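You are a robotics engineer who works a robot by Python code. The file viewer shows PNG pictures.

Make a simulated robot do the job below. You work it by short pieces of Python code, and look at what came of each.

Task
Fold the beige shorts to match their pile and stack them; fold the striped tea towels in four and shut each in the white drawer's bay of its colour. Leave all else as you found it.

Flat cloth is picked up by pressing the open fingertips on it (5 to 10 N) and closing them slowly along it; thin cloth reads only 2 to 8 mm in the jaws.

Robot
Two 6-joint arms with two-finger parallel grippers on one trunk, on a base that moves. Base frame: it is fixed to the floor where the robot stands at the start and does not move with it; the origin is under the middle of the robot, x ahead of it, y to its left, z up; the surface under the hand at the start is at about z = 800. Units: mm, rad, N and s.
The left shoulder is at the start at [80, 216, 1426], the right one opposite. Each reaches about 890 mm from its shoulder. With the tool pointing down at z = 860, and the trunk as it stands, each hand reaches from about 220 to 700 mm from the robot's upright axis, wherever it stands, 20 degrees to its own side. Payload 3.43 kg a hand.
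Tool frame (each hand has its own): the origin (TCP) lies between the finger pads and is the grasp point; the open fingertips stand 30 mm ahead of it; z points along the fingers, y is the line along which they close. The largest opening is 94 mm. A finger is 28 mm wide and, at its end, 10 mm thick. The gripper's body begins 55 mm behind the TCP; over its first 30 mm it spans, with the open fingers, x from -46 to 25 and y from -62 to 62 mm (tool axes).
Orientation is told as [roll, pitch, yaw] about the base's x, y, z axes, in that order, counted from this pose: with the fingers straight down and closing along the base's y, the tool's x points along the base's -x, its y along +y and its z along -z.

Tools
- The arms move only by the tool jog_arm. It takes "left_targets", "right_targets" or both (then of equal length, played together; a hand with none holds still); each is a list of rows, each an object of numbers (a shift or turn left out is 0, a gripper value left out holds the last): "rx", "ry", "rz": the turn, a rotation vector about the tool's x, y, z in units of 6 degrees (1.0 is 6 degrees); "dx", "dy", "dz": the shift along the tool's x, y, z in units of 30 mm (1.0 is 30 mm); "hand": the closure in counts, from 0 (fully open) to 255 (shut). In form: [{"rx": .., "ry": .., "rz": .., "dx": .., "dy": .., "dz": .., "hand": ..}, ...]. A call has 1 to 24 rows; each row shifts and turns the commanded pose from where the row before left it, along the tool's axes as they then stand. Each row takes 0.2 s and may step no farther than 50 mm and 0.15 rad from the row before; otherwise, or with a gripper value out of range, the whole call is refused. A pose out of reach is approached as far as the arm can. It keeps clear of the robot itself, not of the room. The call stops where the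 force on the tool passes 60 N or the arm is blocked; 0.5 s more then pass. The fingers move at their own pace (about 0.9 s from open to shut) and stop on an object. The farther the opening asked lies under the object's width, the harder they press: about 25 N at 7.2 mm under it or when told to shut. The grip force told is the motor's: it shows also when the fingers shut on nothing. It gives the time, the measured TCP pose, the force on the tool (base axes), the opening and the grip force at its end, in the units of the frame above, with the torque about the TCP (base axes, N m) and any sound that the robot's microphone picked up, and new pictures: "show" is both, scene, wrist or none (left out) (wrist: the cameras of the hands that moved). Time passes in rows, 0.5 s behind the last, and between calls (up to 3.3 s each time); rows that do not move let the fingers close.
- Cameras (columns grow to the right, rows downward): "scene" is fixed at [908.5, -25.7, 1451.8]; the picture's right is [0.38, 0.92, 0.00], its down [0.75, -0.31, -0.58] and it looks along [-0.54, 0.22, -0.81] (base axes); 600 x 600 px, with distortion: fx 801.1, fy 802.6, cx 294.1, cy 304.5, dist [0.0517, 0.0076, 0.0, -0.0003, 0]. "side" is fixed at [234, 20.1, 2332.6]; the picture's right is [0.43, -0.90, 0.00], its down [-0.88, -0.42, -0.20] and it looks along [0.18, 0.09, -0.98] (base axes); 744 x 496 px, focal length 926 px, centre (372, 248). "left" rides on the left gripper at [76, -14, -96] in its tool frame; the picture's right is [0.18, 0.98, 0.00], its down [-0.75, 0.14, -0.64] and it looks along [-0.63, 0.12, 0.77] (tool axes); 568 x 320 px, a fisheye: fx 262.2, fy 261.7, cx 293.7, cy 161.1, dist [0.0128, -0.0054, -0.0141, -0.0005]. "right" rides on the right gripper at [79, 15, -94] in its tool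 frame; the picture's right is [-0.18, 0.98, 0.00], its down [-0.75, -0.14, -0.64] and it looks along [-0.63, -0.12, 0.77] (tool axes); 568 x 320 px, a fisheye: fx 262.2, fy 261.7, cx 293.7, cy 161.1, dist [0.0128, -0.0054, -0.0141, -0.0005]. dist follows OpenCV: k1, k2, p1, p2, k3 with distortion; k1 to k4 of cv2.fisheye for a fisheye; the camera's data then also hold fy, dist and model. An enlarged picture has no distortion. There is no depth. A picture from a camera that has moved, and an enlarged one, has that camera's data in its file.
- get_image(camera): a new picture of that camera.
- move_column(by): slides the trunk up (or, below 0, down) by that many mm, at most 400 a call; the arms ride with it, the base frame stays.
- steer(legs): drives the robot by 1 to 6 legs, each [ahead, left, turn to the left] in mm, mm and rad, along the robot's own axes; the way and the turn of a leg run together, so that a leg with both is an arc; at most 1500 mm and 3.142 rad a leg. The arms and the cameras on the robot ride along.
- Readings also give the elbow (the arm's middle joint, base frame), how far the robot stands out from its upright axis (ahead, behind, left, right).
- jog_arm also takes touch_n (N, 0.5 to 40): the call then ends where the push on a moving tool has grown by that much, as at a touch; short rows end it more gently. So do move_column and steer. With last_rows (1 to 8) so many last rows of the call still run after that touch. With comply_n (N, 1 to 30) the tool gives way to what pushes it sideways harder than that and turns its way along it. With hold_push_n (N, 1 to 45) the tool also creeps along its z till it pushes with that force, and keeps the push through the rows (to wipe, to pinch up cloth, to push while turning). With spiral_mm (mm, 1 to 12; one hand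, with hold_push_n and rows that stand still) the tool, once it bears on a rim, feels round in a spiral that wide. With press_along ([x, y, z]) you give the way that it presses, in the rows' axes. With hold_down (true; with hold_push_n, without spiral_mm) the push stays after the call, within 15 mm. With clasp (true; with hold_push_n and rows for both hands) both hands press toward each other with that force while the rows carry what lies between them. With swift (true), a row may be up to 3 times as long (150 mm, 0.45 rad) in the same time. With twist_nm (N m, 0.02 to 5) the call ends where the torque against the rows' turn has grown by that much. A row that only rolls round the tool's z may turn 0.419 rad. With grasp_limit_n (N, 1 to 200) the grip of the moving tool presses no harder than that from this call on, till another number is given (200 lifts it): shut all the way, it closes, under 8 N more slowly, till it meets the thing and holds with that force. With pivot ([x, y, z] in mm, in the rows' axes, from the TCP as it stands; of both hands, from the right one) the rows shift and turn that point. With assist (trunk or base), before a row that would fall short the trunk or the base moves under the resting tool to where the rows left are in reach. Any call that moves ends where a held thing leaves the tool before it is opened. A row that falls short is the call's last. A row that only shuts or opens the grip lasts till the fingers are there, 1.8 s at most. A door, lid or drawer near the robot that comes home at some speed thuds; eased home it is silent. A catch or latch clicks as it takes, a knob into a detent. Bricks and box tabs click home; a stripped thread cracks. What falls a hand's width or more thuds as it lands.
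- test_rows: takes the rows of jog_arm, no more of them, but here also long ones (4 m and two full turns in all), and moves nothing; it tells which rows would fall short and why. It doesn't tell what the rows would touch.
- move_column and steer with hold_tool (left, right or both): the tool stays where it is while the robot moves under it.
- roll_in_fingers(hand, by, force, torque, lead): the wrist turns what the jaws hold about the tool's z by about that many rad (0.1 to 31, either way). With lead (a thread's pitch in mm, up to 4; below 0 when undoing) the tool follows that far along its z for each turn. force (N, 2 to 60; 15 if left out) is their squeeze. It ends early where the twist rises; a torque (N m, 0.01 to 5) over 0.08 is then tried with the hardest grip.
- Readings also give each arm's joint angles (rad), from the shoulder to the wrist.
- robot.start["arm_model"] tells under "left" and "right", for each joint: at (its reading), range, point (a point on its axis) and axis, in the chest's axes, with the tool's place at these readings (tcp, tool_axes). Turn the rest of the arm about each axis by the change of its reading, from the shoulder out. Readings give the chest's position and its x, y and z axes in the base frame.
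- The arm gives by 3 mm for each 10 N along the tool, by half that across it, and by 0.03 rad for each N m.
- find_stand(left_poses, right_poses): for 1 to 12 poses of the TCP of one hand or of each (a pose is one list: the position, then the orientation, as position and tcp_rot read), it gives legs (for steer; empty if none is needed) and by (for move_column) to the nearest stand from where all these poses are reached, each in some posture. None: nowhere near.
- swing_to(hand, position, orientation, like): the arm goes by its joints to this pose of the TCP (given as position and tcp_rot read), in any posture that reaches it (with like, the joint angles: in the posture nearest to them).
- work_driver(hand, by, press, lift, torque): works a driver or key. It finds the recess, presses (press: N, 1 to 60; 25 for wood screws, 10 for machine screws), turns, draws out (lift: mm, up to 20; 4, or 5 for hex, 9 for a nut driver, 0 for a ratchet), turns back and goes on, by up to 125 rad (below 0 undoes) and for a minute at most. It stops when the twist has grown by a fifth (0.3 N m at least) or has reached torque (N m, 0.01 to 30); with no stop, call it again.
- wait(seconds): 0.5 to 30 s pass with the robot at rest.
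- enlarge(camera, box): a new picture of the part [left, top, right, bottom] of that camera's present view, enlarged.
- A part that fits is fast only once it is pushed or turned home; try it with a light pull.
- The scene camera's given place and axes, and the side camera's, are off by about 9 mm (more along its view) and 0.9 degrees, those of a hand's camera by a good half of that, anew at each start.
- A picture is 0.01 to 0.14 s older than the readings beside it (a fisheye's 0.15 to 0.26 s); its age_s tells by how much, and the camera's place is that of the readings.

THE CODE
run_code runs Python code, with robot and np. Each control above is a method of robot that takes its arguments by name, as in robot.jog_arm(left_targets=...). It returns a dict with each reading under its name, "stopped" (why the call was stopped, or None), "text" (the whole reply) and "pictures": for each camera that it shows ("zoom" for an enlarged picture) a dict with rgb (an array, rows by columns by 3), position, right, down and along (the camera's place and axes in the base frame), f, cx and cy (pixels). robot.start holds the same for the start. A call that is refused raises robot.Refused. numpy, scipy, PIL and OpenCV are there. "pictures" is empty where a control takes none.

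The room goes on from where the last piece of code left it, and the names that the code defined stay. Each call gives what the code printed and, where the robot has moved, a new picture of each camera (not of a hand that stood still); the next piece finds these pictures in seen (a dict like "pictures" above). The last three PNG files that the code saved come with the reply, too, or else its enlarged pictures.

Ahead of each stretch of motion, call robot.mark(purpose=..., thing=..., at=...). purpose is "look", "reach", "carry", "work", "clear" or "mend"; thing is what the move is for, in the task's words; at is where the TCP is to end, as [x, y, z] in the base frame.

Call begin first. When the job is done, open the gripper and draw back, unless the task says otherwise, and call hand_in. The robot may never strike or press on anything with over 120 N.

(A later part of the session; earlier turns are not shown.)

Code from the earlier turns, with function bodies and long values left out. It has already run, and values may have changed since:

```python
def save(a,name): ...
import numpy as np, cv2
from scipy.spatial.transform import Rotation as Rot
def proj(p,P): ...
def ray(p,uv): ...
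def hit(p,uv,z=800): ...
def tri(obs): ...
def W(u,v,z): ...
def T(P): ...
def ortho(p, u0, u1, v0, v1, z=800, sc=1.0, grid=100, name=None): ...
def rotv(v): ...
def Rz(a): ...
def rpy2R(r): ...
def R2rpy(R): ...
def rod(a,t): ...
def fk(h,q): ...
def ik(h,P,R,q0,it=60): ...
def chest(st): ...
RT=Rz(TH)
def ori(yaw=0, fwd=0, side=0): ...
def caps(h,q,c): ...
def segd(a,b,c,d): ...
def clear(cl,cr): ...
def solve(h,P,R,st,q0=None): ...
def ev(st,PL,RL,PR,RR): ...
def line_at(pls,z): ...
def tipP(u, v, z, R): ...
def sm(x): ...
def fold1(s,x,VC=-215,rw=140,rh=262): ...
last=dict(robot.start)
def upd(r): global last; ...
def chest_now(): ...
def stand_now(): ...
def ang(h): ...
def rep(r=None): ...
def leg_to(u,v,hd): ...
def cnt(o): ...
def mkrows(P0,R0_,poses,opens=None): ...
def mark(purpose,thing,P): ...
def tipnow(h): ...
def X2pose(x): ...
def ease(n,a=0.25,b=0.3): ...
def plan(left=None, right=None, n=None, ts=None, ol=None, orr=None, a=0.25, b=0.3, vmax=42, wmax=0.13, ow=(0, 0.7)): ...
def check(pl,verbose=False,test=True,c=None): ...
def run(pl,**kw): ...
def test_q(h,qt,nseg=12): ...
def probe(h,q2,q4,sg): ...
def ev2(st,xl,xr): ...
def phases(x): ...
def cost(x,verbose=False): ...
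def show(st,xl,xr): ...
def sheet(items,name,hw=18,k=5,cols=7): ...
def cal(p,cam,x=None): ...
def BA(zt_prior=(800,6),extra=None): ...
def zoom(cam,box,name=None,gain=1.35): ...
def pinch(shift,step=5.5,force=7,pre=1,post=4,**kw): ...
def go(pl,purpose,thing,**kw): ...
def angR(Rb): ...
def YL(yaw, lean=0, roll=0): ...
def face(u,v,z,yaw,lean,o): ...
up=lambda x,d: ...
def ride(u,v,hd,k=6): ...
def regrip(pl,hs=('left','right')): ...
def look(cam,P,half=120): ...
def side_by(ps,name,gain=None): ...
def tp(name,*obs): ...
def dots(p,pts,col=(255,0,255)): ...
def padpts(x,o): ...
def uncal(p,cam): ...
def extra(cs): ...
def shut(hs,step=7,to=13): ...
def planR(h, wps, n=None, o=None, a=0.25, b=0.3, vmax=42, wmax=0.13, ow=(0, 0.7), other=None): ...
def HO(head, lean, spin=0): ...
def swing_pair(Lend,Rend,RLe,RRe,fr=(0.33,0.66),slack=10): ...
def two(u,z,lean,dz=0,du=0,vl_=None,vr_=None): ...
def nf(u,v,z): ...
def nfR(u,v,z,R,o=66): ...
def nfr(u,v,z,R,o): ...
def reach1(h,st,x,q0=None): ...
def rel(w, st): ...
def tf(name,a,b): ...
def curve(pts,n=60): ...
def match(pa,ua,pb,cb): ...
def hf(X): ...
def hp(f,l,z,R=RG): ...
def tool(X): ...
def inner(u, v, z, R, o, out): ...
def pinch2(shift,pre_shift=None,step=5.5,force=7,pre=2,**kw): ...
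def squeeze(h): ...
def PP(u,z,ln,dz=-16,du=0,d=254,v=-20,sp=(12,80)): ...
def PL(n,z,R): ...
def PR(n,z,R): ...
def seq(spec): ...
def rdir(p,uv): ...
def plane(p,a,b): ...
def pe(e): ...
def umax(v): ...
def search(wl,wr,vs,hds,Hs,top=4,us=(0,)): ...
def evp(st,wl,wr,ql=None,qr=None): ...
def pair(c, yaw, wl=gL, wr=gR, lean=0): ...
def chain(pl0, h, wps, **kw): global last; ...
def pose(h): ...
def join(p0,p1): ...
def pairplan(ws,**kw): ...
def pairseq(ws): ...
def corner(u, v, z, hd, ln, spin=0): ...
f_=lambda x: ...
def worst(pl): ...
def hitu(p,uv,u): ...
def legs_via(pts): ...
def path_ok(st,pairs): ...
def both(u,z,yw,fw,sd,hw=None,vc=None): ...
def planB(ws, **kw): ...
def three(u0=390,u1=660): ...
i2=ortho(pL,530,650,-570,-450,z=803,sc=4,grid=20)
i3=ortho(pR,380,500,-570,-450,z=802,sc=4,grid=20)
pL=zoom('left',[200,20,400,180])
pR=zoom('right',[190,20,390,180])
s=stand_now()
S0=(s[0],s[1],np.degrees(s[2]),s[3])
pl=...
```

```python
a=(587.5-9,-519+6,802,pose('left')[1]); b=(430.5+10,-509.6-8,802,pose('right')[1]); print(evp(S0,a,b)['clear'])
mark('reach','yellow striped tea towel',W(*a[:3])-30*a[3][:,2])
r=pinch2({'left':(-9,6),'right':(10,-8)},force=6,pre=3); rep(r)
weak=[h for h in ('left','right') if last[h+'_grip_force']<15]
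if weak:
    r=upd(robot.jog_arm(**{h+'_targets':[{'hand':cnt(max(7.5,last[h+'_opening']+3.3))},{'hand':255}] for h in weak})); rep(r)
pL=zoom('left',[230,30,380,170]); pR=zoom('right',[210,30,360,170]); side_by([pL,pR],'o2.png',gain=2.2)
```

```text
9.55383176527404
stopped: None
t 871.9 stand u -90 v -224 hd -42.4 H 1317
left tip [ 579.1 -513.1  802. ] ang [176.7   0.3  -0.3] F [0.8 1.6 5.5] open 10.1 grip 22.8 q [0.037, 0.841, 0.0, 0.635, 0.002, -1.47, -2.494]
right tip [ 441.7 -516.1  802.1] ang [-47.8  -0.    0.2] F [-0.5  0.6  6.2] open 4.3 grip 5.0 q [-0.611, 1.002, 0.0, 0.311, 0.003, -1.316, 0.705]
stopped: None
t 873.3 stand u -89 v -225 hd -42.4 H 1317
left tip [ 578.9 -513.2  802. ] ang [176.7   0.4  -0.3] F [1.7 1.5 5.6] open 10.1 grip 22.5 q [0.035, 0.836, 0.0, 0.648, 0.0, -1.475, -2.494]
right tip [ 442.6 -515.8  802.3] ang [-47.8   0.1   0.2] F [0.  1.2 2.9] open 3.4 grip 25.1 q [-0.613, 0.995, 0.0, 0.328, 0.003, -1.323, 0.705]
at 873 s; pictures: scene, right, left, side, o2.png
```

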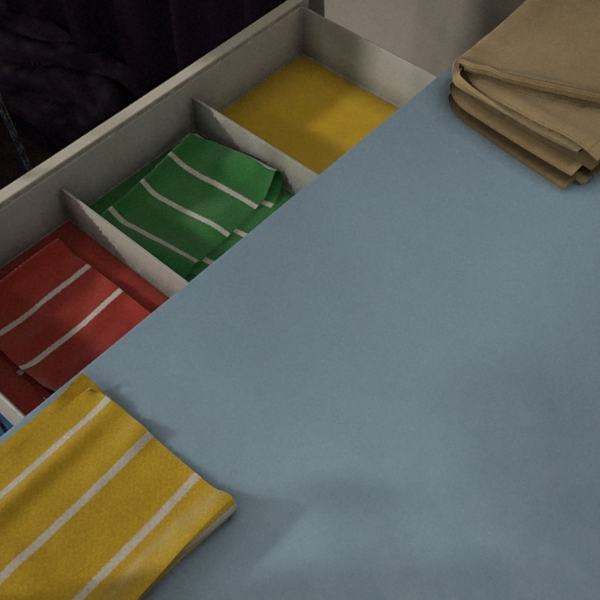

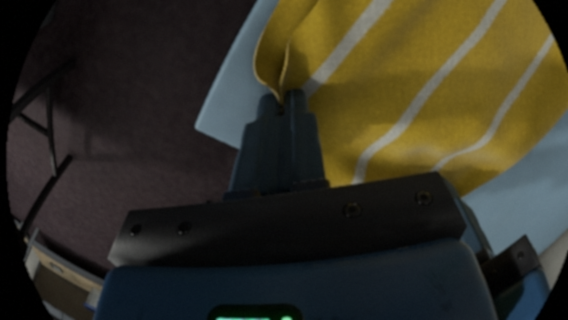

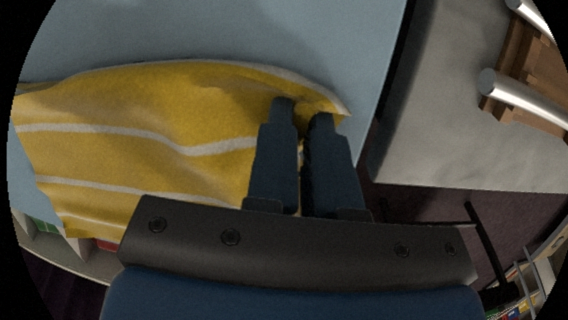

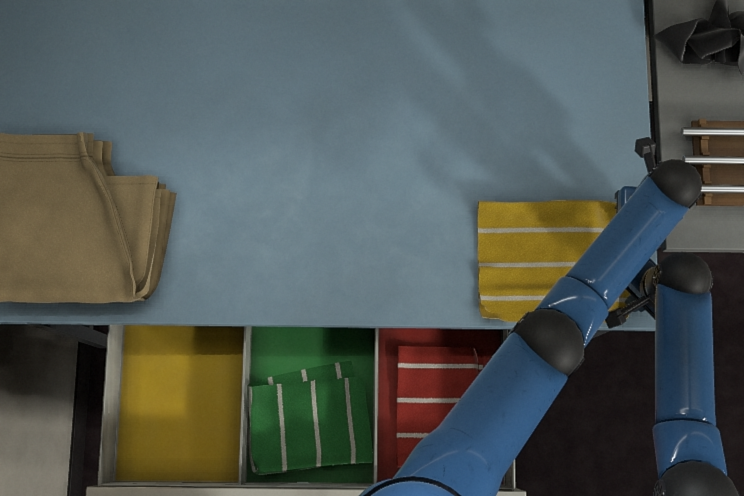

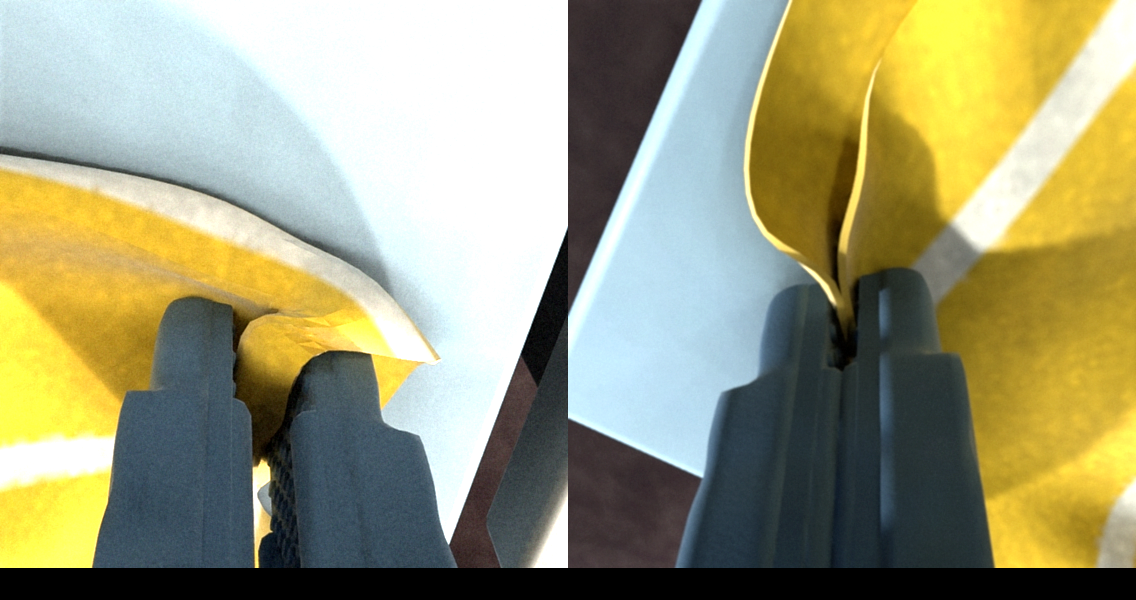

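```python
tl=tipnow('left'); Rl=pose('left')[1]; R2=ori(-183,0,2.5)
pl=seq({'left':[(tl[0],tl[1],806,Rl,18),(tl[0],tl[1],812,Rl,22),(tl[0],-513,822,R2,36),(tl[0],-513,826,R2,47),(tl[0],-513,826,R2,None)]})
r=go(pl,'mend','yellow striped tea towel',at='left')
pL=zoom('left',[200,20,400,180]); 
i2=ortho(pL,530,650,-570,-450,z=803,sc=4.7,grid=20)
side_by([pL,dict(rgb=i2)],'o2.png',gain=1.6)
```

```text
rows 5 step 10 turn 0.05 clear 4
  left {'err': 0.04, 'marg': 0.45, 'elbow': 0.64, 'wrist': 1.49, 'wallv': 671.91, 'wallu': 319.52, 'lowarm': 873.77, 'dq': 0.05} [0.02, 0.86, 0.0, 0.67, -0.03, -1.56, -2.48]
stopped: None
t 874.4 stand u -89 v -225 hd -42.4 H 1317
left tip [ 578.3 -513.1  822.7] ang [177.1  -0.3   2.5] F [ 2.3  2.7 -1. ] open 46.8 grip 0.0 q [0.024, 0.864, 0.0, 0.656, -0.03, -1.553, -2.475]
right tip [ 442.8 -515.9  802.3] ang [-47.8   0.    0.2] F [-0.3  1.5  3.2] open 3.4 grip 25.1 q [-0.613, 0.993, 0.0, 0.333, 0.005, -1.326, 0.705]
at 874 s; pictures: scene, left, side, o2.png
```

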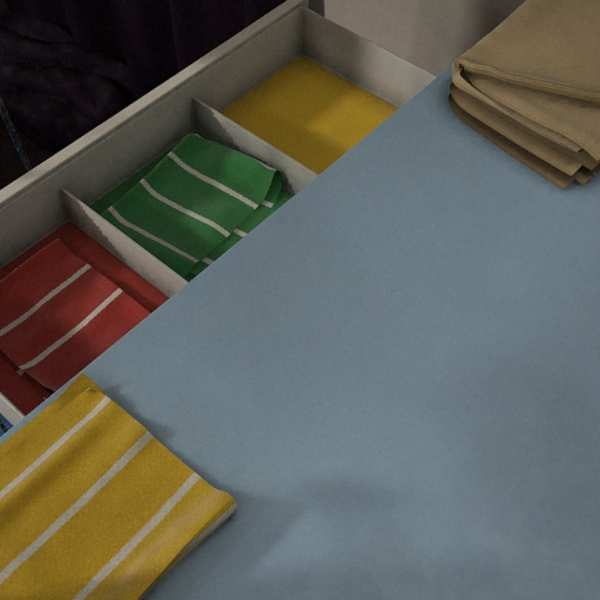

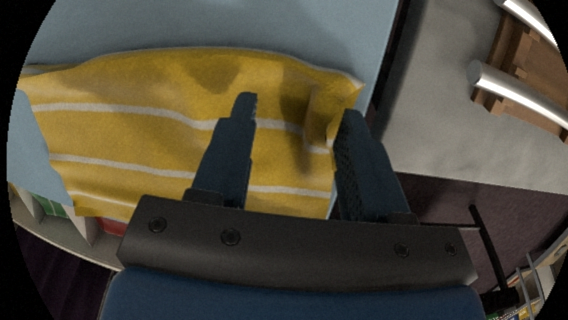

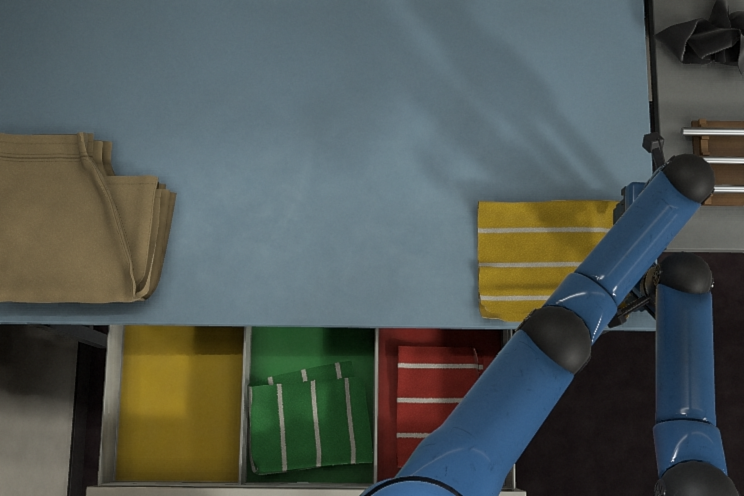

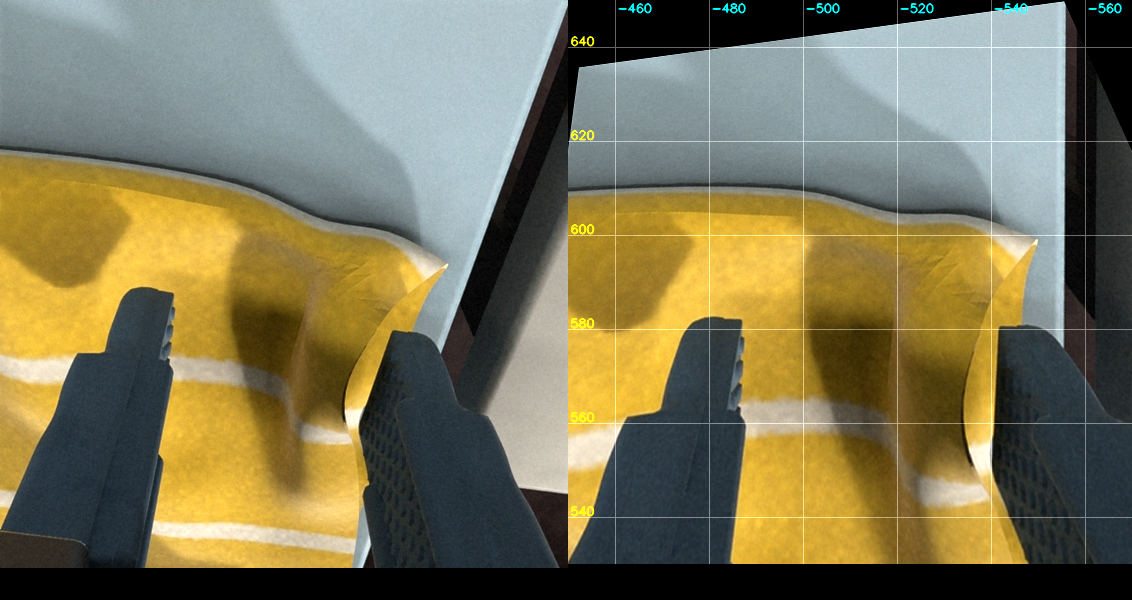

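```python
tr=tipnow('right'); Rr=RT@rotv(np.radians(7)*np.array([0.75,-0.66,0]))@RT.T@pose('right')[1]
pl=planR('left',[(579,-517,822,R2),(580,-517,805.5,R2)],n=6,a=0.2,b=0.5,other=('right',[(tr[0],tr[1],805,Rr),(tr[0],tr[1],806,Rr)],None))
r=go(pl,'mend','yellow striped tea towel',at='left')
pL0=zoom('left',[200,20,400,180])
if r and not r.get('stopped'):
    r=pinch2({'left':(0,8)},force=6,pre=3); rep(r)
    if last['left_grip_force']<15: squeeze('left')
pL=zoom('left',[230,30,380,170]); side_by([pL0,pL],'o2.png',gain=1.6)
```

```text
rows 6 step 10 turn 0.05 clear 9
  left {'err': 0.02, 'marg': 0.45, 'elbow': 0.49, 'wrist': 1.44, 'wallv': 672.43, 'wallu': 318.38, 'lowarm': 871.89, 'dq': 0.07} [0.02, 0.92, 0.0, 0.49, -0.03, -1.44, -2.47]
  right {'err': 0.01, 'marg': 0.4, 'elbow': 0.43, 'wrist': 1.36, 'wallv': 991.12, 'wallu': 492.65, 'lowarm': 867.79, 'dq': 0.12} [-0.57, 0.84, 0.0, 0.65, 0.11, -1.42, 0.66]
stopped: None
t 875.9 stand u -88 v -225 hd -42.4 H 1317
left tip [ 580.  -516.4  805.1] ang [177.   -0.4   2.5] F [1.2 2.5 0.5] open 46.8 grip 0.1 q [0.021, 0.923, 0.0, 0.485, -0.028, -1.443, -2.47]
right tip [ 442.7 -516.8  805. ] ang [-47.5   4.4   5.5] F [-2.   0.5 -0.3] open 3.4 grip 25.5 q [-0.572, 0.84, 0.0, 0.646, 0.11, -1.424, 0.653]
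stopped: None
t 881.2 stand u -89 v -225 hd -42.4 H 1317
left tip [ 581.2 -509.2  801.9] ang [176.8  -0.1   2.3] F [2.1 1.  5.9] open 9.6 grip 24.7 q [0.031, 0.887, 0.0, 0.545, -0.03, -1.459, -2.485]
right tip [ 442.4 -516.4  805.6] ang [-47.5   4.6   5.5] F [-0.7  0.4 -1. ] open 3.4 grip 24.8 q [-0.572, 0.84, 0.0, 0.646, 0.11, -1.424, 0.653]
at 881 s; pictures: scene, right, left, side, o2.png
```

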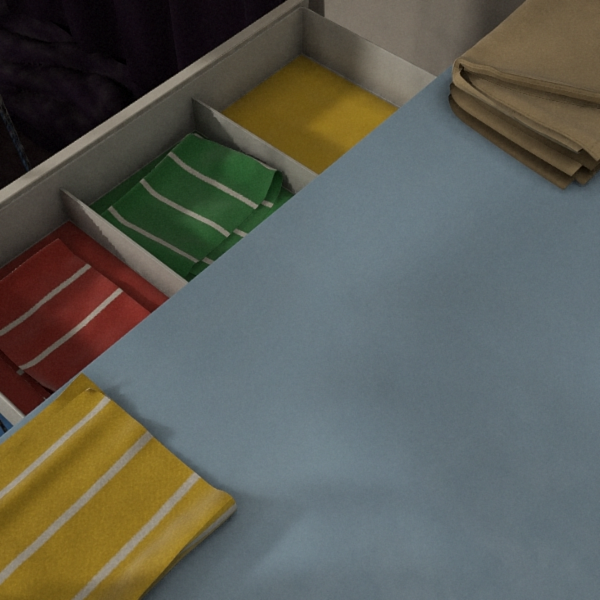

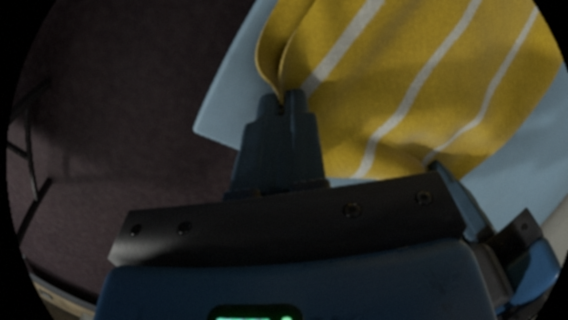

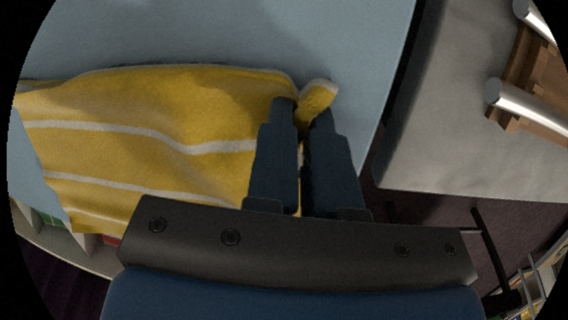

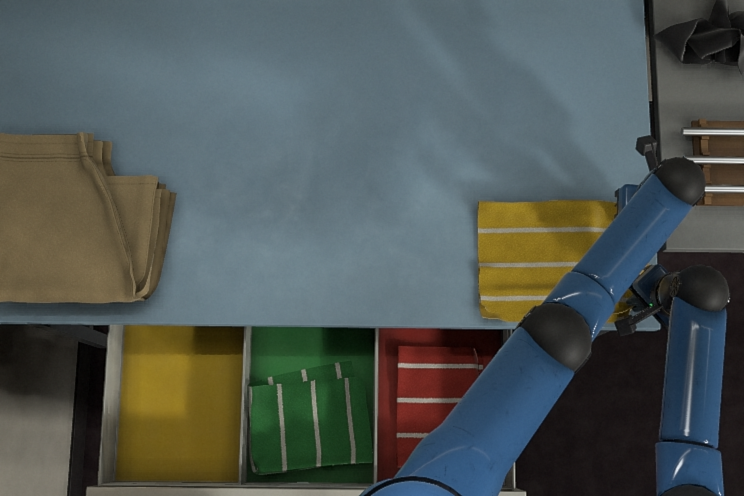

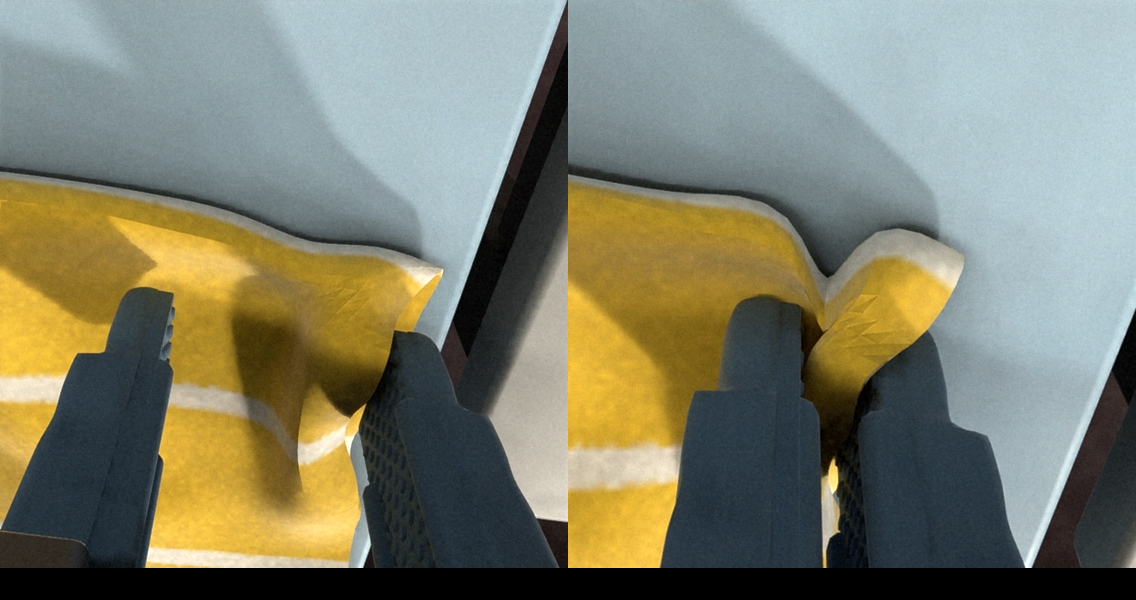

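```python
P=pose('left')[0]; mark('carry','yellow striped tea towel',P+np.array([0,0,186]))
r=upd(robot.move_column(by=186)); rep(r)
pL=zoom('left',[150,0,410,220]); pR=zoom('right',[180,0,440,220]); side_by([pL,pR],'o2.png',gain=1.9)
```

```text
stopped: None
t 884.1 stand u -88 v -225 hd -42.4 H 1502
left tip [ 580.4 -508.9  983.6] ang [176.8  -0.3   2.5] F [0.1 2.4 1.3] open 9.1 grip 23.1 q [0.03, 0.887, 0.0, 0.538, -0.031, -1.454, -2.484]
right tip [ 442.9 -516.9  990.6] ang [-47.5   4.5   5.6] F [-1.6  1.7  0.1] open 3.4 grip 24.8 q [-0.572, 0.836, 0.0, 0.653, 0.11, -1.428, 0.653]
at 884 s; pictures: scene, right, left, side, o2.png
```

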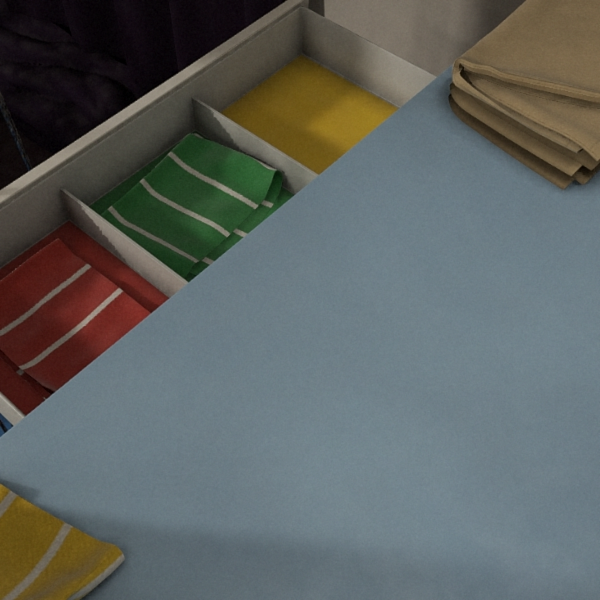

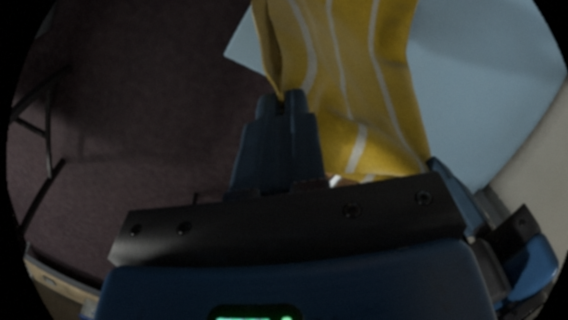

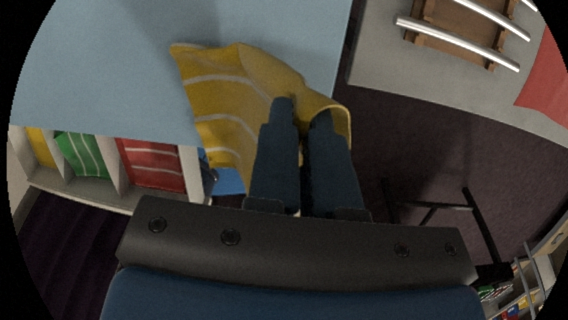

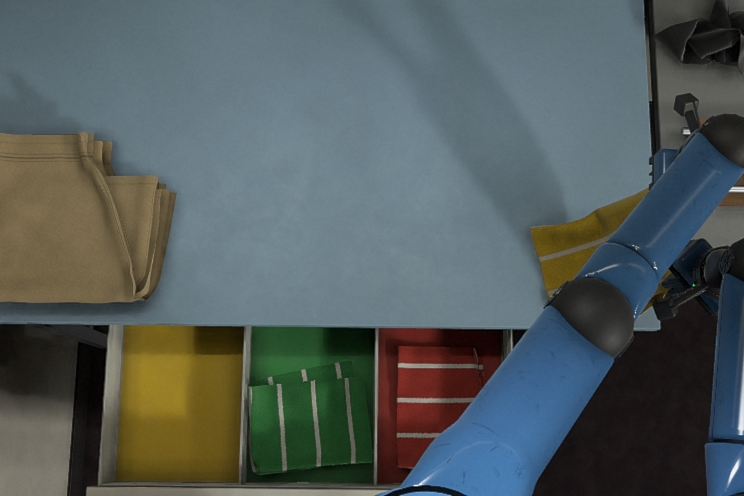

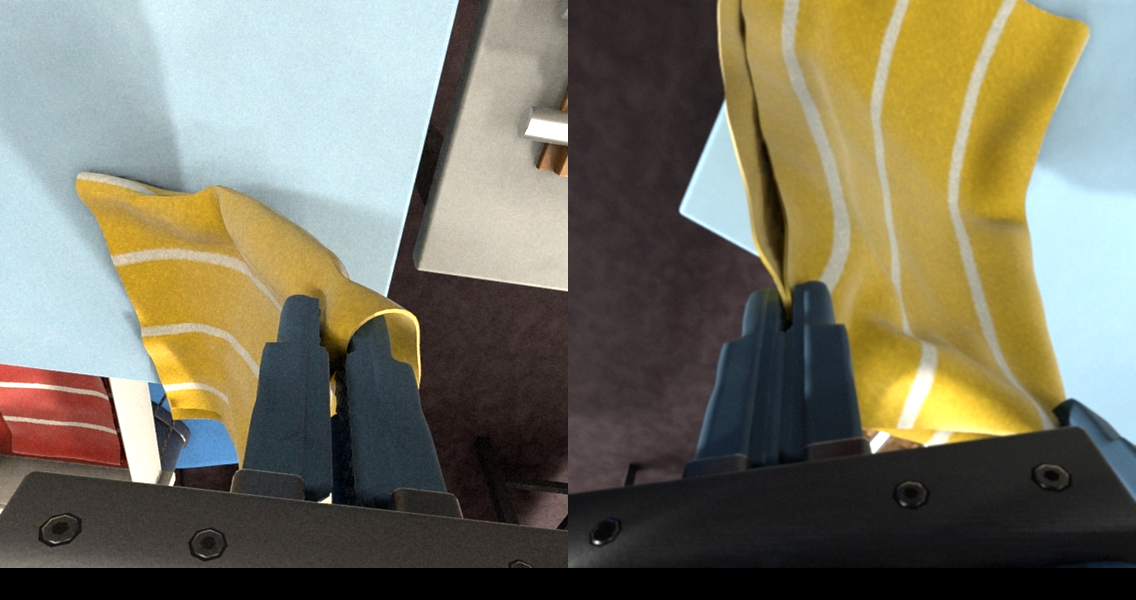

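```python
rep()
H0=stand_now()[3]; ST2=(-138,25,24,H0)
def bay(u,z,fw,sdl=6,sdr=10,yr=90,vc=246,hw=67,du=0,dz=0):
    # the pair in the bay's axes; du,dz: the left hand's offset against the right
    return (u+du,vc+hw,z+dz,ori(-90,fw,-sdl)),(u,vc-hw,z,ori(yr,fw,sdr))
for w in [(260,1060,22),(200,960,10),(175,935,8),(360,765,12),(300,770,10),(215,705,8),(180,700,8)]:
    print(w,end=' '); pe(evp(ST2,*bay(*w)))
fl,fr=bay(260,1065,24,dz=-15)
a=rel(fl,ST2); b=rel(fr,ST2); print(np.round(a[:3]),np.round(b[:3]))
tl=np.array(tipnow('left')[:3]); tr=np.array(tipnow('right')[:3])
from scipy.spatial.transform import Slerp
def mid(h,w,f,z):
    t=np.array(tipnow(h)[:3]); p=t+(np.array(w[:3])-t)*f
    return (p[0],p[1],z,Slerp([0,1],Rot.from_matrix([pose(h)[1],w[3]]))(min(1,f+0.25)).as_matrix())
pl=planR('left',[mid('left',a,0.12,1035),mid('left',a,0.45,1062),a],n=15,a=0.3,b=0.4,other=('right',[mid('right',b,0.12,1046),mid('right',b,0.45,1076),b],None))
check(pl)
print([round(np.linalg.norm((x[0]+30*x[1][:,2])-(y[0]+30*y[1][:,2]))) for x,y in zip(pl['poses']['left'],pl['poses']['right'])])
```

```text
t 884.1 stand u -88 v -225 hd -42.4 H 1502
left tip [ 580.4 -508.9  983.6] ang [176.8  -0.3   2.5] F [0.1 2.4 1.3] open 9.1 grip 23.1 q [0.03, 0.887, 0.0, 0.538, -0.031, -1.454, -2.484]
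right tip [ 442.9 -516.9  990.6] ang [-47.5   4.5   5.6] F [-1.6  1.7  0.1] open 3.4 grip 24.8 q [-0.572, 0.836, 0.0, 0.653, 0.11, -1.428, 0.653]
(260, 1060, 22) {'err': 0.0, 'marg': 0.23, 'elb': 2.1, 'clear': 62.37, 'low': 1087.37, 'inw': 0.66} [-0.17, 0.02, 0.0, 2.1, 0.19, -1.77, -1.73] [-0.66, -0.02, 0.0, 2.15, -0.26, -1.78, -0.56]
(200, 960, 10) {'err': 0.01, 'marg': 0.3, 'elb': 1.93, 'clear': 66.07, 'low': 1081.96, 'inw': 0.7} [-0.16, -0.08, 0.0, 1.93, 0.15, -1.7, -1.79] [-0.7, -0.12, 0.0, 1.96, -0.08, -1.61, -0.45]
(175, 935, 8) {'err': 0.0, 'marg': 0.34, 'elb': 1.91, 'clear': 66.56, 'low': 1074.12, 'inw': 0.75} [-0.14, -0.13, 0.0, 1.91, 0.14, -1.67, -1.82] [-0.75, -0.15, 0.0, 1.91, -0.06, -1.55, -0.4]
(360, 765, 12) {'err': 233.3, 'marg': 0.22, 'elb': 0.25, 'clear': 132.16, 'low': 951.38, 'inw': 0.35} [-0.24, 0.83, 0.0, 0.25, 0.27, -0.47, -1.96] [-0.35, 0.27, 0.0, 0.85, -0.03, -0.85, -0.77]
(300, 770, 10) {'err': 0.01, 'marg': 0.77, 'elb': 0.8, 'clear': 66.06, 'low': 957.93, 'inw': 0.45} [-0.22, 0.32, 0.0, 0.8, 0.16, -0.98, -1.84] [-0.45, 0.13, 0.0, 1.07, -0.03, -0.95, -0.68]
(215, 705, 8) {'err': 0.0, 'marg': 0.68, 'elb': 0.71, 'clear': 66.56, 'low': 894.18, 'inw': 0.63} [-0.18, 0.21, 0.0, 0.71, 0.18, -0.83, -1.92] [-0.63, 0.13, 0.0, 0.83, -0.05, -0.73, -0.47]
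(180, 700, 8) {'err': 0.0, 'marg': 0.81, 'elb': 0.85, 'clear': 66.56, 'low': 889.18, 'inw': 0.73} [-0.15, 0.1, 0.0, 0.85, 0.18, -0.85, -1.95] [-0.73, 0.09, 0.0, 0.86, -0.08, -0.73, -0.35]
[ 335. -474. 1050.] [ 212. -528. 1065.]
rows 15 step 33 turn 0.12 clear 28
  left {'err': 0.05, 'marg': 0.19, 'elbow': 0.56, 'wrist': 1.47, 'wallv': 672.76, 'wallu': 317.47, 'lowarm': 1053.02, 'dq': 0.15} [-0.17, -0.01, 0.0, 2.1, 0.2, -1.69, -1.74]
  right {'err': 0.03, 'marg': 0.16, 'elbow': 0.67, 'wrist': 1.44, 'wallv': 991.45, 'wallu': 499.82, 'lowarm': 1056.52, 'dq': 0.15} [-0.68, -0.03, 0.0, 2.16, -0.3, -1.77, -0.55]
  test: every row is in reach
[138, 138, 138, 137, 137, 137, 136, 135, 135, 134, 134, 134, 134, 135, 135]
at 884 s; pictures: scene, side
```

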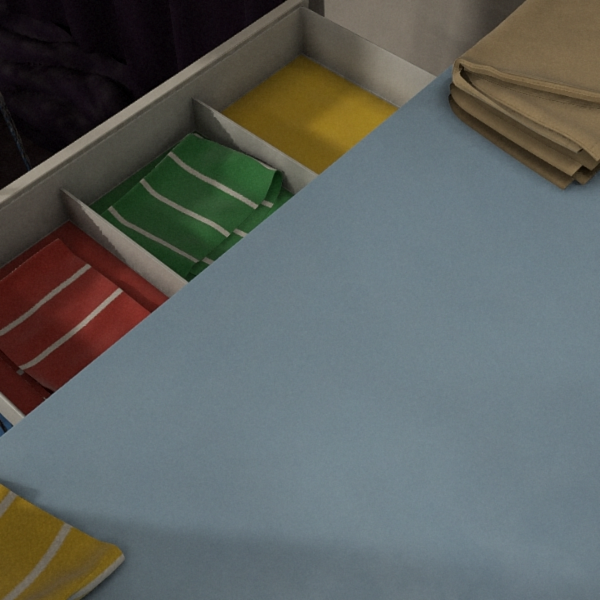

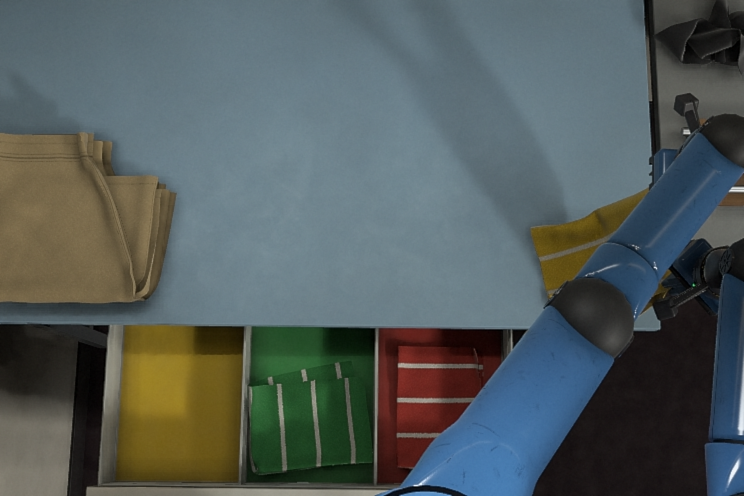

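```python
r=go(pl,'carry','yellow striped tea towel',at='left')
pL=zoom('left',[150,0,410,220]); pR=zoom('right',[160,0,420,220]); side_by([pL,pR],'o2.png',gain=2.2)
L=legs_via([(-150,-100,-12),ST2[:3]])
```

```text
rows 15 step 33 turn 0.12 clear 28
  left {'err': 0.05, 'marg': 0.19, 'elbow': 0.56, 'wrist': 1.47, 'wallv': 672.76, 'wallu': 317.47, 'lowarm': 1053.02, 'dq': 0.15} [-0.17, -0.01, 0.0, 2.1, 0.2, -1.69, -1.74]
  right {'err': 0.03, 'marg': 0.16, 'elbow': 0.67, 'wrist': 1.44, 'wallv': 991.45, 'wallu': 499.82, 'lowarm': 1056.52, 'dq': 0.15} [-0.68, -0.03, 0.0, 2.16, -0.3, -1.77, -0.55]
stopped: None
t 887.5 stand u -89 v -225 hd -42.4 H 1502
left tip [ 334.  -474.4 1049.7] ang [-155.9    4.5  -24.3] F [ 0.8  0.8 -1. ] open 9.1 grip 23.0 q [-0.173, -0.014, 0.0, 2.098, 0.192, -1.693, -1.733]
right tip [ 211.7 -527.6 1065.3] ang [ 18.4  18.  -19.1] F [-1.8  1.3  0.8] open 3.4 grip 24.7 q [-0.688, -0.03, 0.0, 2.162, -0.307, -1.775, -0.545]
[ -96. -198.] -36 spare 11
[-105. -171.] -30 spare 5
[-118. -146.] -24 spare 4
[-133. -122.] -18 spare 10
[-150. -100.] -12 spare 22
[-141.  -76.] -5 spare 11
[-136.  -51.] 2 spare 5
[-133.  -26.] 10 spare 2
[-134.   -0.] 17 spare 3
[-138.   25.] 24 spare 7
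at 888 s; pictures: scene, right, left, side, o2.png
```

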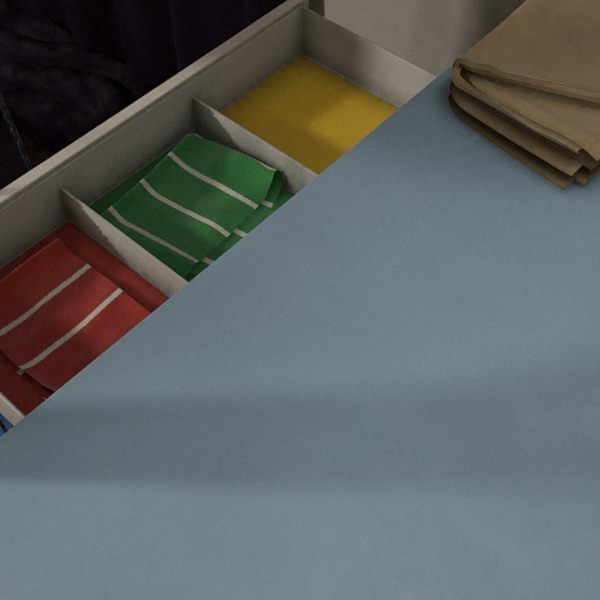

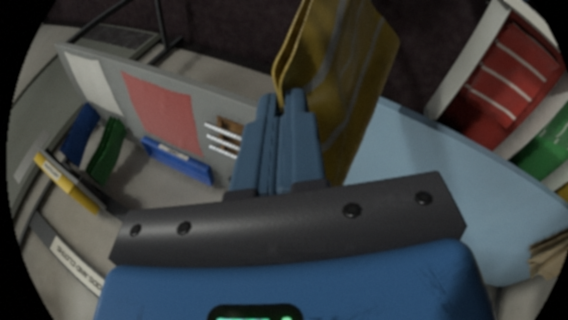

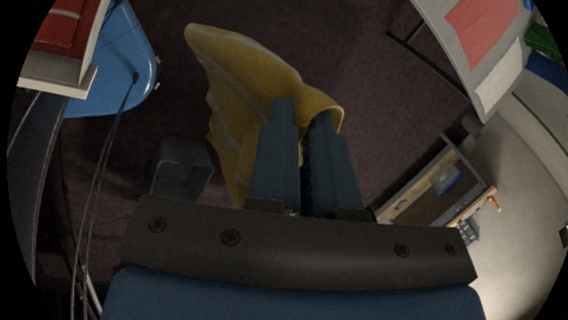

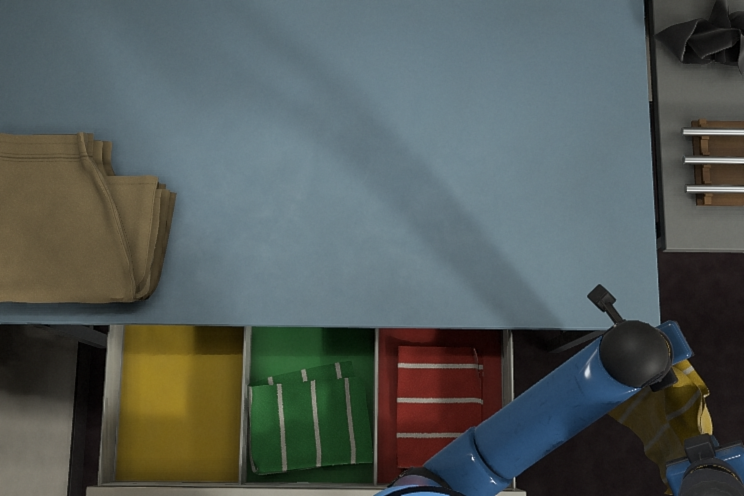

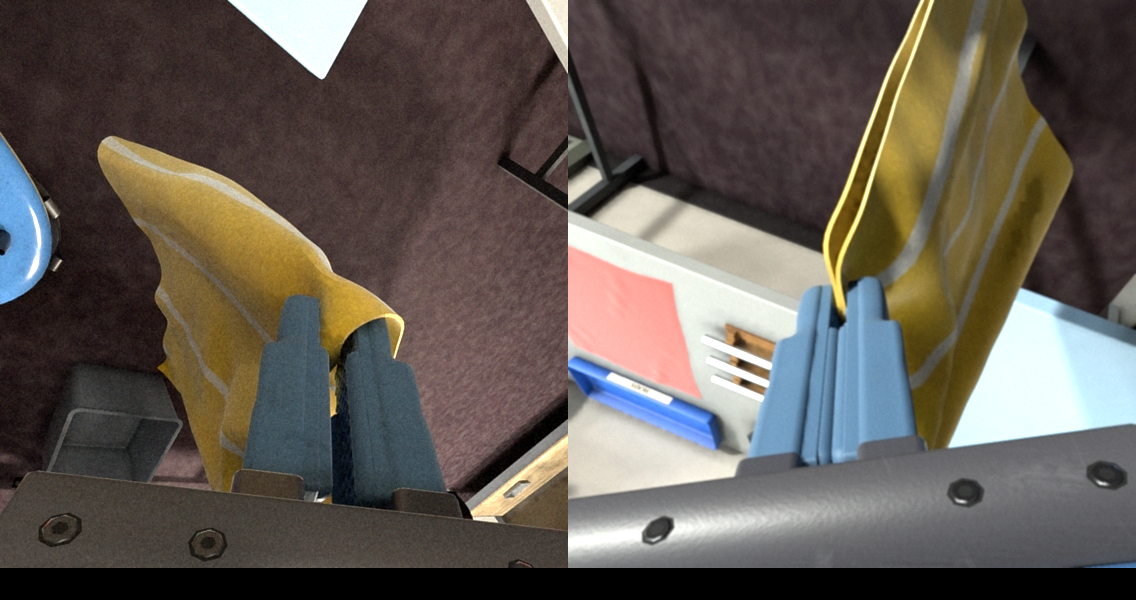

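```python
L=legs_via([(-158,-100,-10),(-142,25,24)])
mark('carry','yellow striped tea towel',W(*fl[:3])-30*fl[3][:,2])
r=upd(robot.steer(legs=L)); rep(r)
z1=zoom('scene',[190,0,430,220]); z2=zoom('side',[80,320,280,496]); side_by([z1,z2],'o.png',gain=1.8)
```

```text
[ -97. -197.] -36 spare 12
[-108. -171.] -29 spare 7
[-122. -145.] -23 spare 8
[-139. -122.] -16 spare 16
[-158. -100.] -10 spare 30
[-149.  -76.] -3 spare 18
[-143.  -51.] 4 spare 12
[-139.  -26.] 10 spare 8
[-139.   -0.] 17 spare 8
[-142.   25.] 24 spare 11
stopped: None
t 892.0 stand u -142 v 26 hd 24.1 H 1502
left tip [ 255.3  314.1 1049.4] ang [-89.8  24.   -5.9] F [ 0.4  2.  -0.1] open 8.6 grip 21.2 q [-0.171, -0.012, 0.0, 2.098, 0.194, -1.693, -1.733]
right tip [ 255.   180.6 1065.1] ang [90.  24.2  9.9] F [-3.7 -2.3 -0.2] open 3.4 grip 24.8 q [-0.689, -0.03, 0.0, 2.161, -0.307, -1.775, -0.543]
at 892 s; pictures: scene, right, left, side, o.png
```

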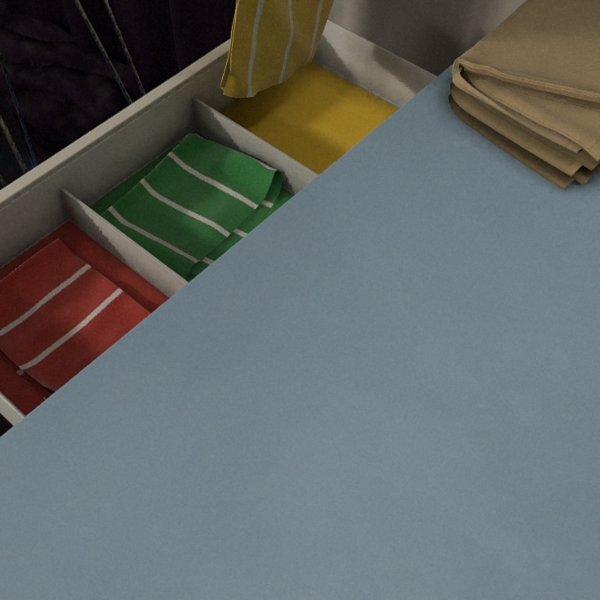

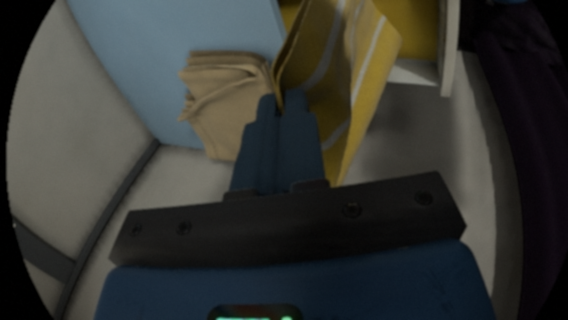

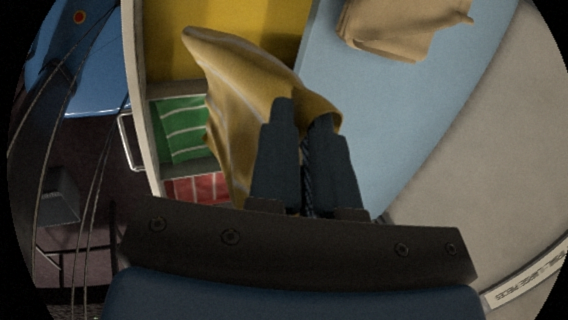

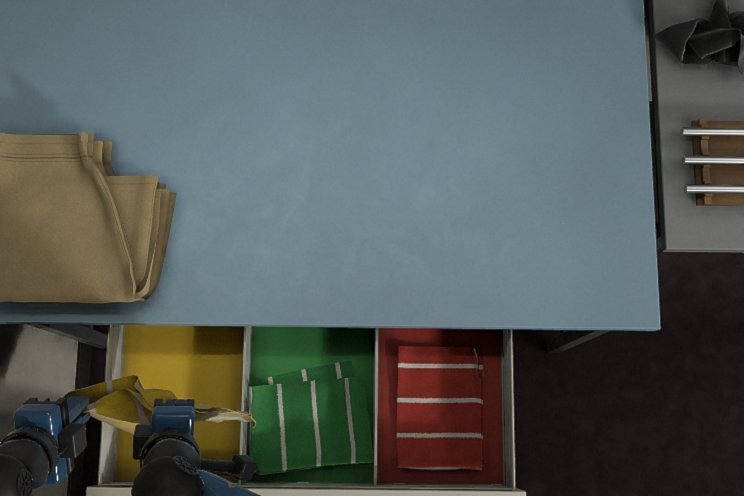

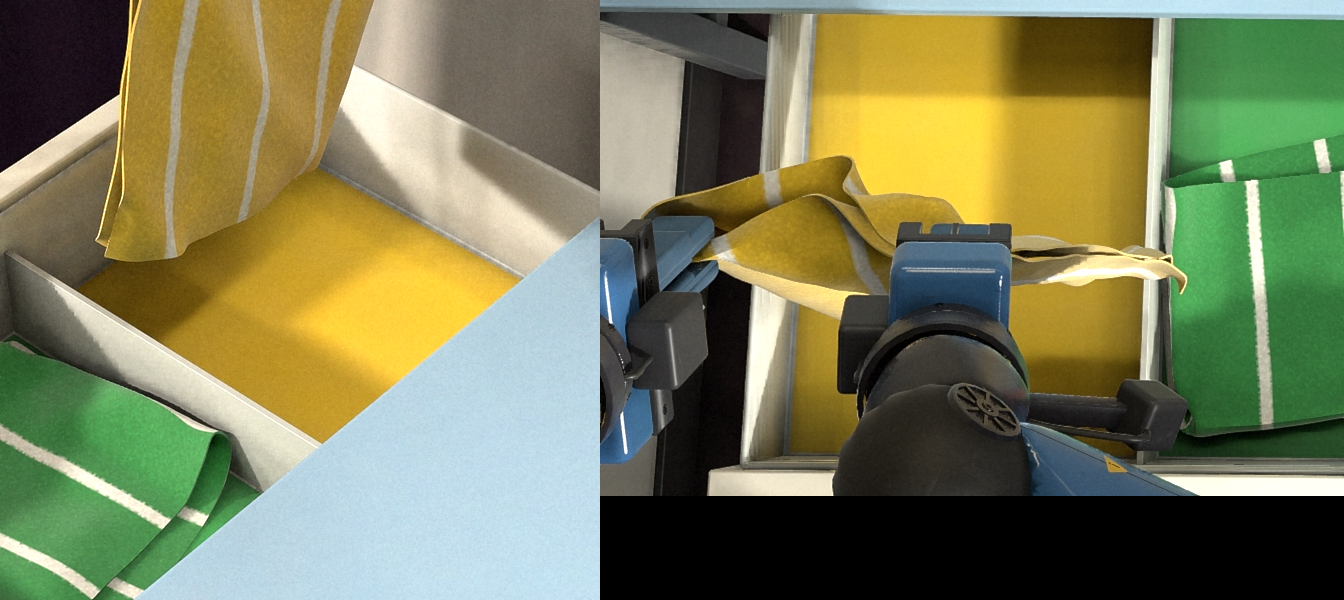

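```python
z1=zoom('scene',[190,0,430,220]); z2=zoom('side',[80,320,280,496]); side_by([z1,z2],'o.png',gain=1.8)
pL=zoom('left',[130,0,390,220]); pR=zoom('right',[240,0,480,200]); side_by([pL,pR],'o2.png',gain=2.2)
tp('R1',(z1,(97,240)),(z2,(585,293))); tp('R2',(z1,(105,259)),(z2,(570,257)))
```

```text
R1 [239.6 104.2 815.2] [4.5, 4.5]
R2 [254.3 106.7 812.7] [4.3, 4.3]
at 895 s; pictures: o.png, o2.png
```

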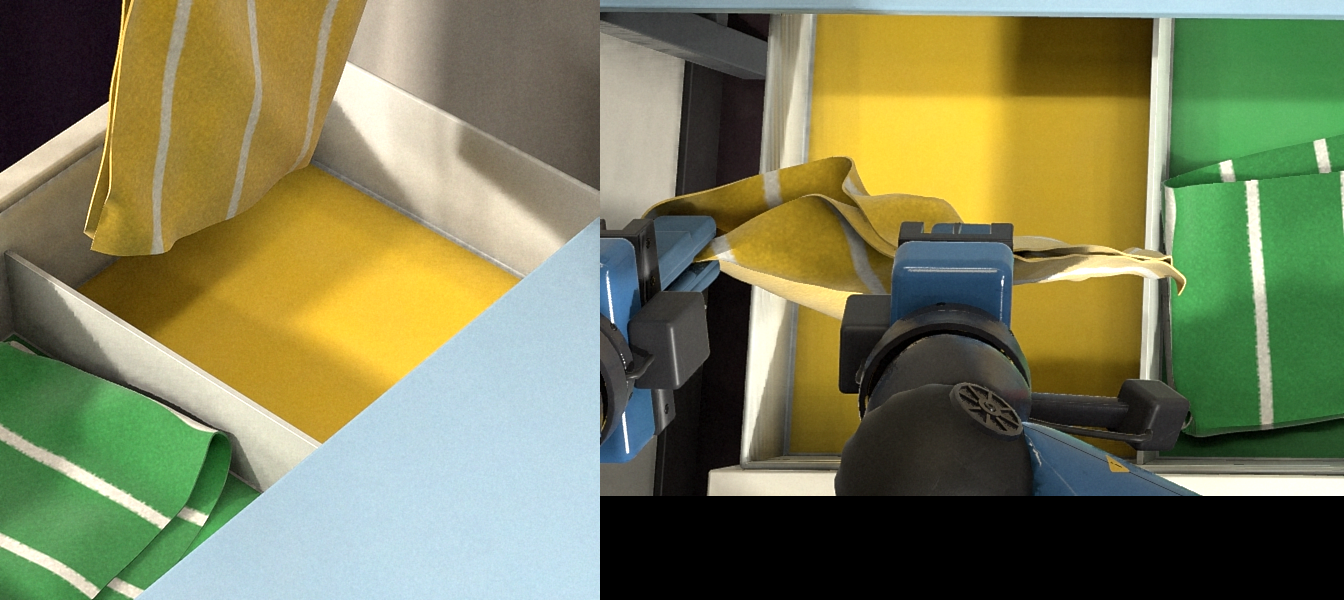

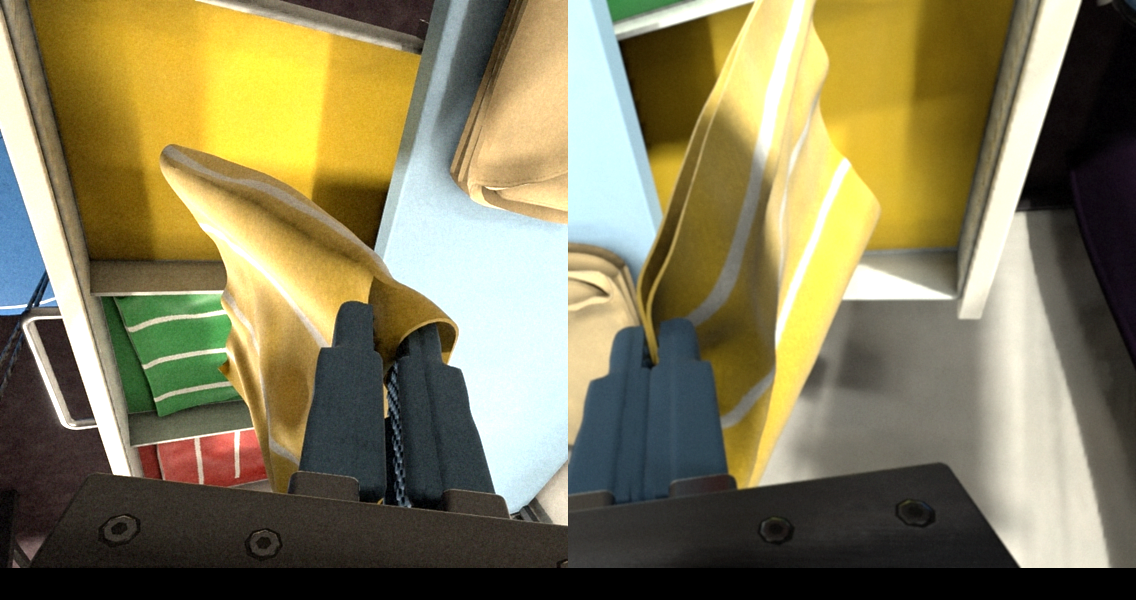

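```python
tp('Lb',(pL,(168,150)),(pR,(310,208)),(z1,(307,168)))
def planY(ws,**kw):
    ps=[bay(*w[:3],**w[3]) for w in ws]
    return planR('left',[p[0] for p in ps],other=('right',[p[1] for p in ps],kw.pop('o2',None)),**kw)
pl=planY([(250,1030,25,dict(dz=4,vc=248))],n=6,a=0.4,b=0.5)
r=go(pl,'carry','yellow striped tea towel',at='left')
z1=zoom('scene',[190,0,430,220]); z2=zoom('side',[80,320,280,496]); side_by([z1,z2],'o.png',gain=1.8)
pL=zoom('left',[130,0,390,220]); pR=zoom('right',[240,0,480,200]); side_by([pL,pR],'o2.png',gain=2.2)
```

```text
Lb [220.2 275.4 754. ] [9.7, 5.3, 10.4]
rows 6 step 9 turn 0.00 clear 61
  left {'err': 0.03, 'marg': 0.32, 'elbow': 2.08, 'wrist': 1.63, 'wallv': 172.92, 'wallu': 722.26, 'lowarm': 1077.47, 'dq': 0.02} [-0.16, -0.05, 0.0, 2.08, 0.2, -1.63, -1.76]
  right {'err': 0.02, 'marg': 0.24, 'elbow': 2.09, 'wrist': 1.66, 'wallv': 390.56, 'wallu': 722.85, 'lowarm': 1073.22, 'dq': 0.03} [-0.71, -0.08, 0.0, 2.09, -0.32, -1.66, -0.48]
stopped: None
t 896.2 stand u -142 v 25 hd 24.1 H 1502
left tip [ 250.1  313.6 1034.3] ang [-89.9  24.7  -6. ] F [-1.8 -0.1  0.6] open 8.6 grip 21.8 q [-0.162, -0.051, 0.0, 2.082, 0.199, -1.632, -1.752]
right tip [ 250.8  179.7 1029.6] ang [90.  24.9  9.8] F [-3.4 -2.1  0.5] open 3.4 grip 25.1 q [-0.712, -0.075, 0.0, 2.086, -0.321, -1.662, -0.487]
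at 897 s; pictures: scene, right, left, side, o.png, o2.png
```

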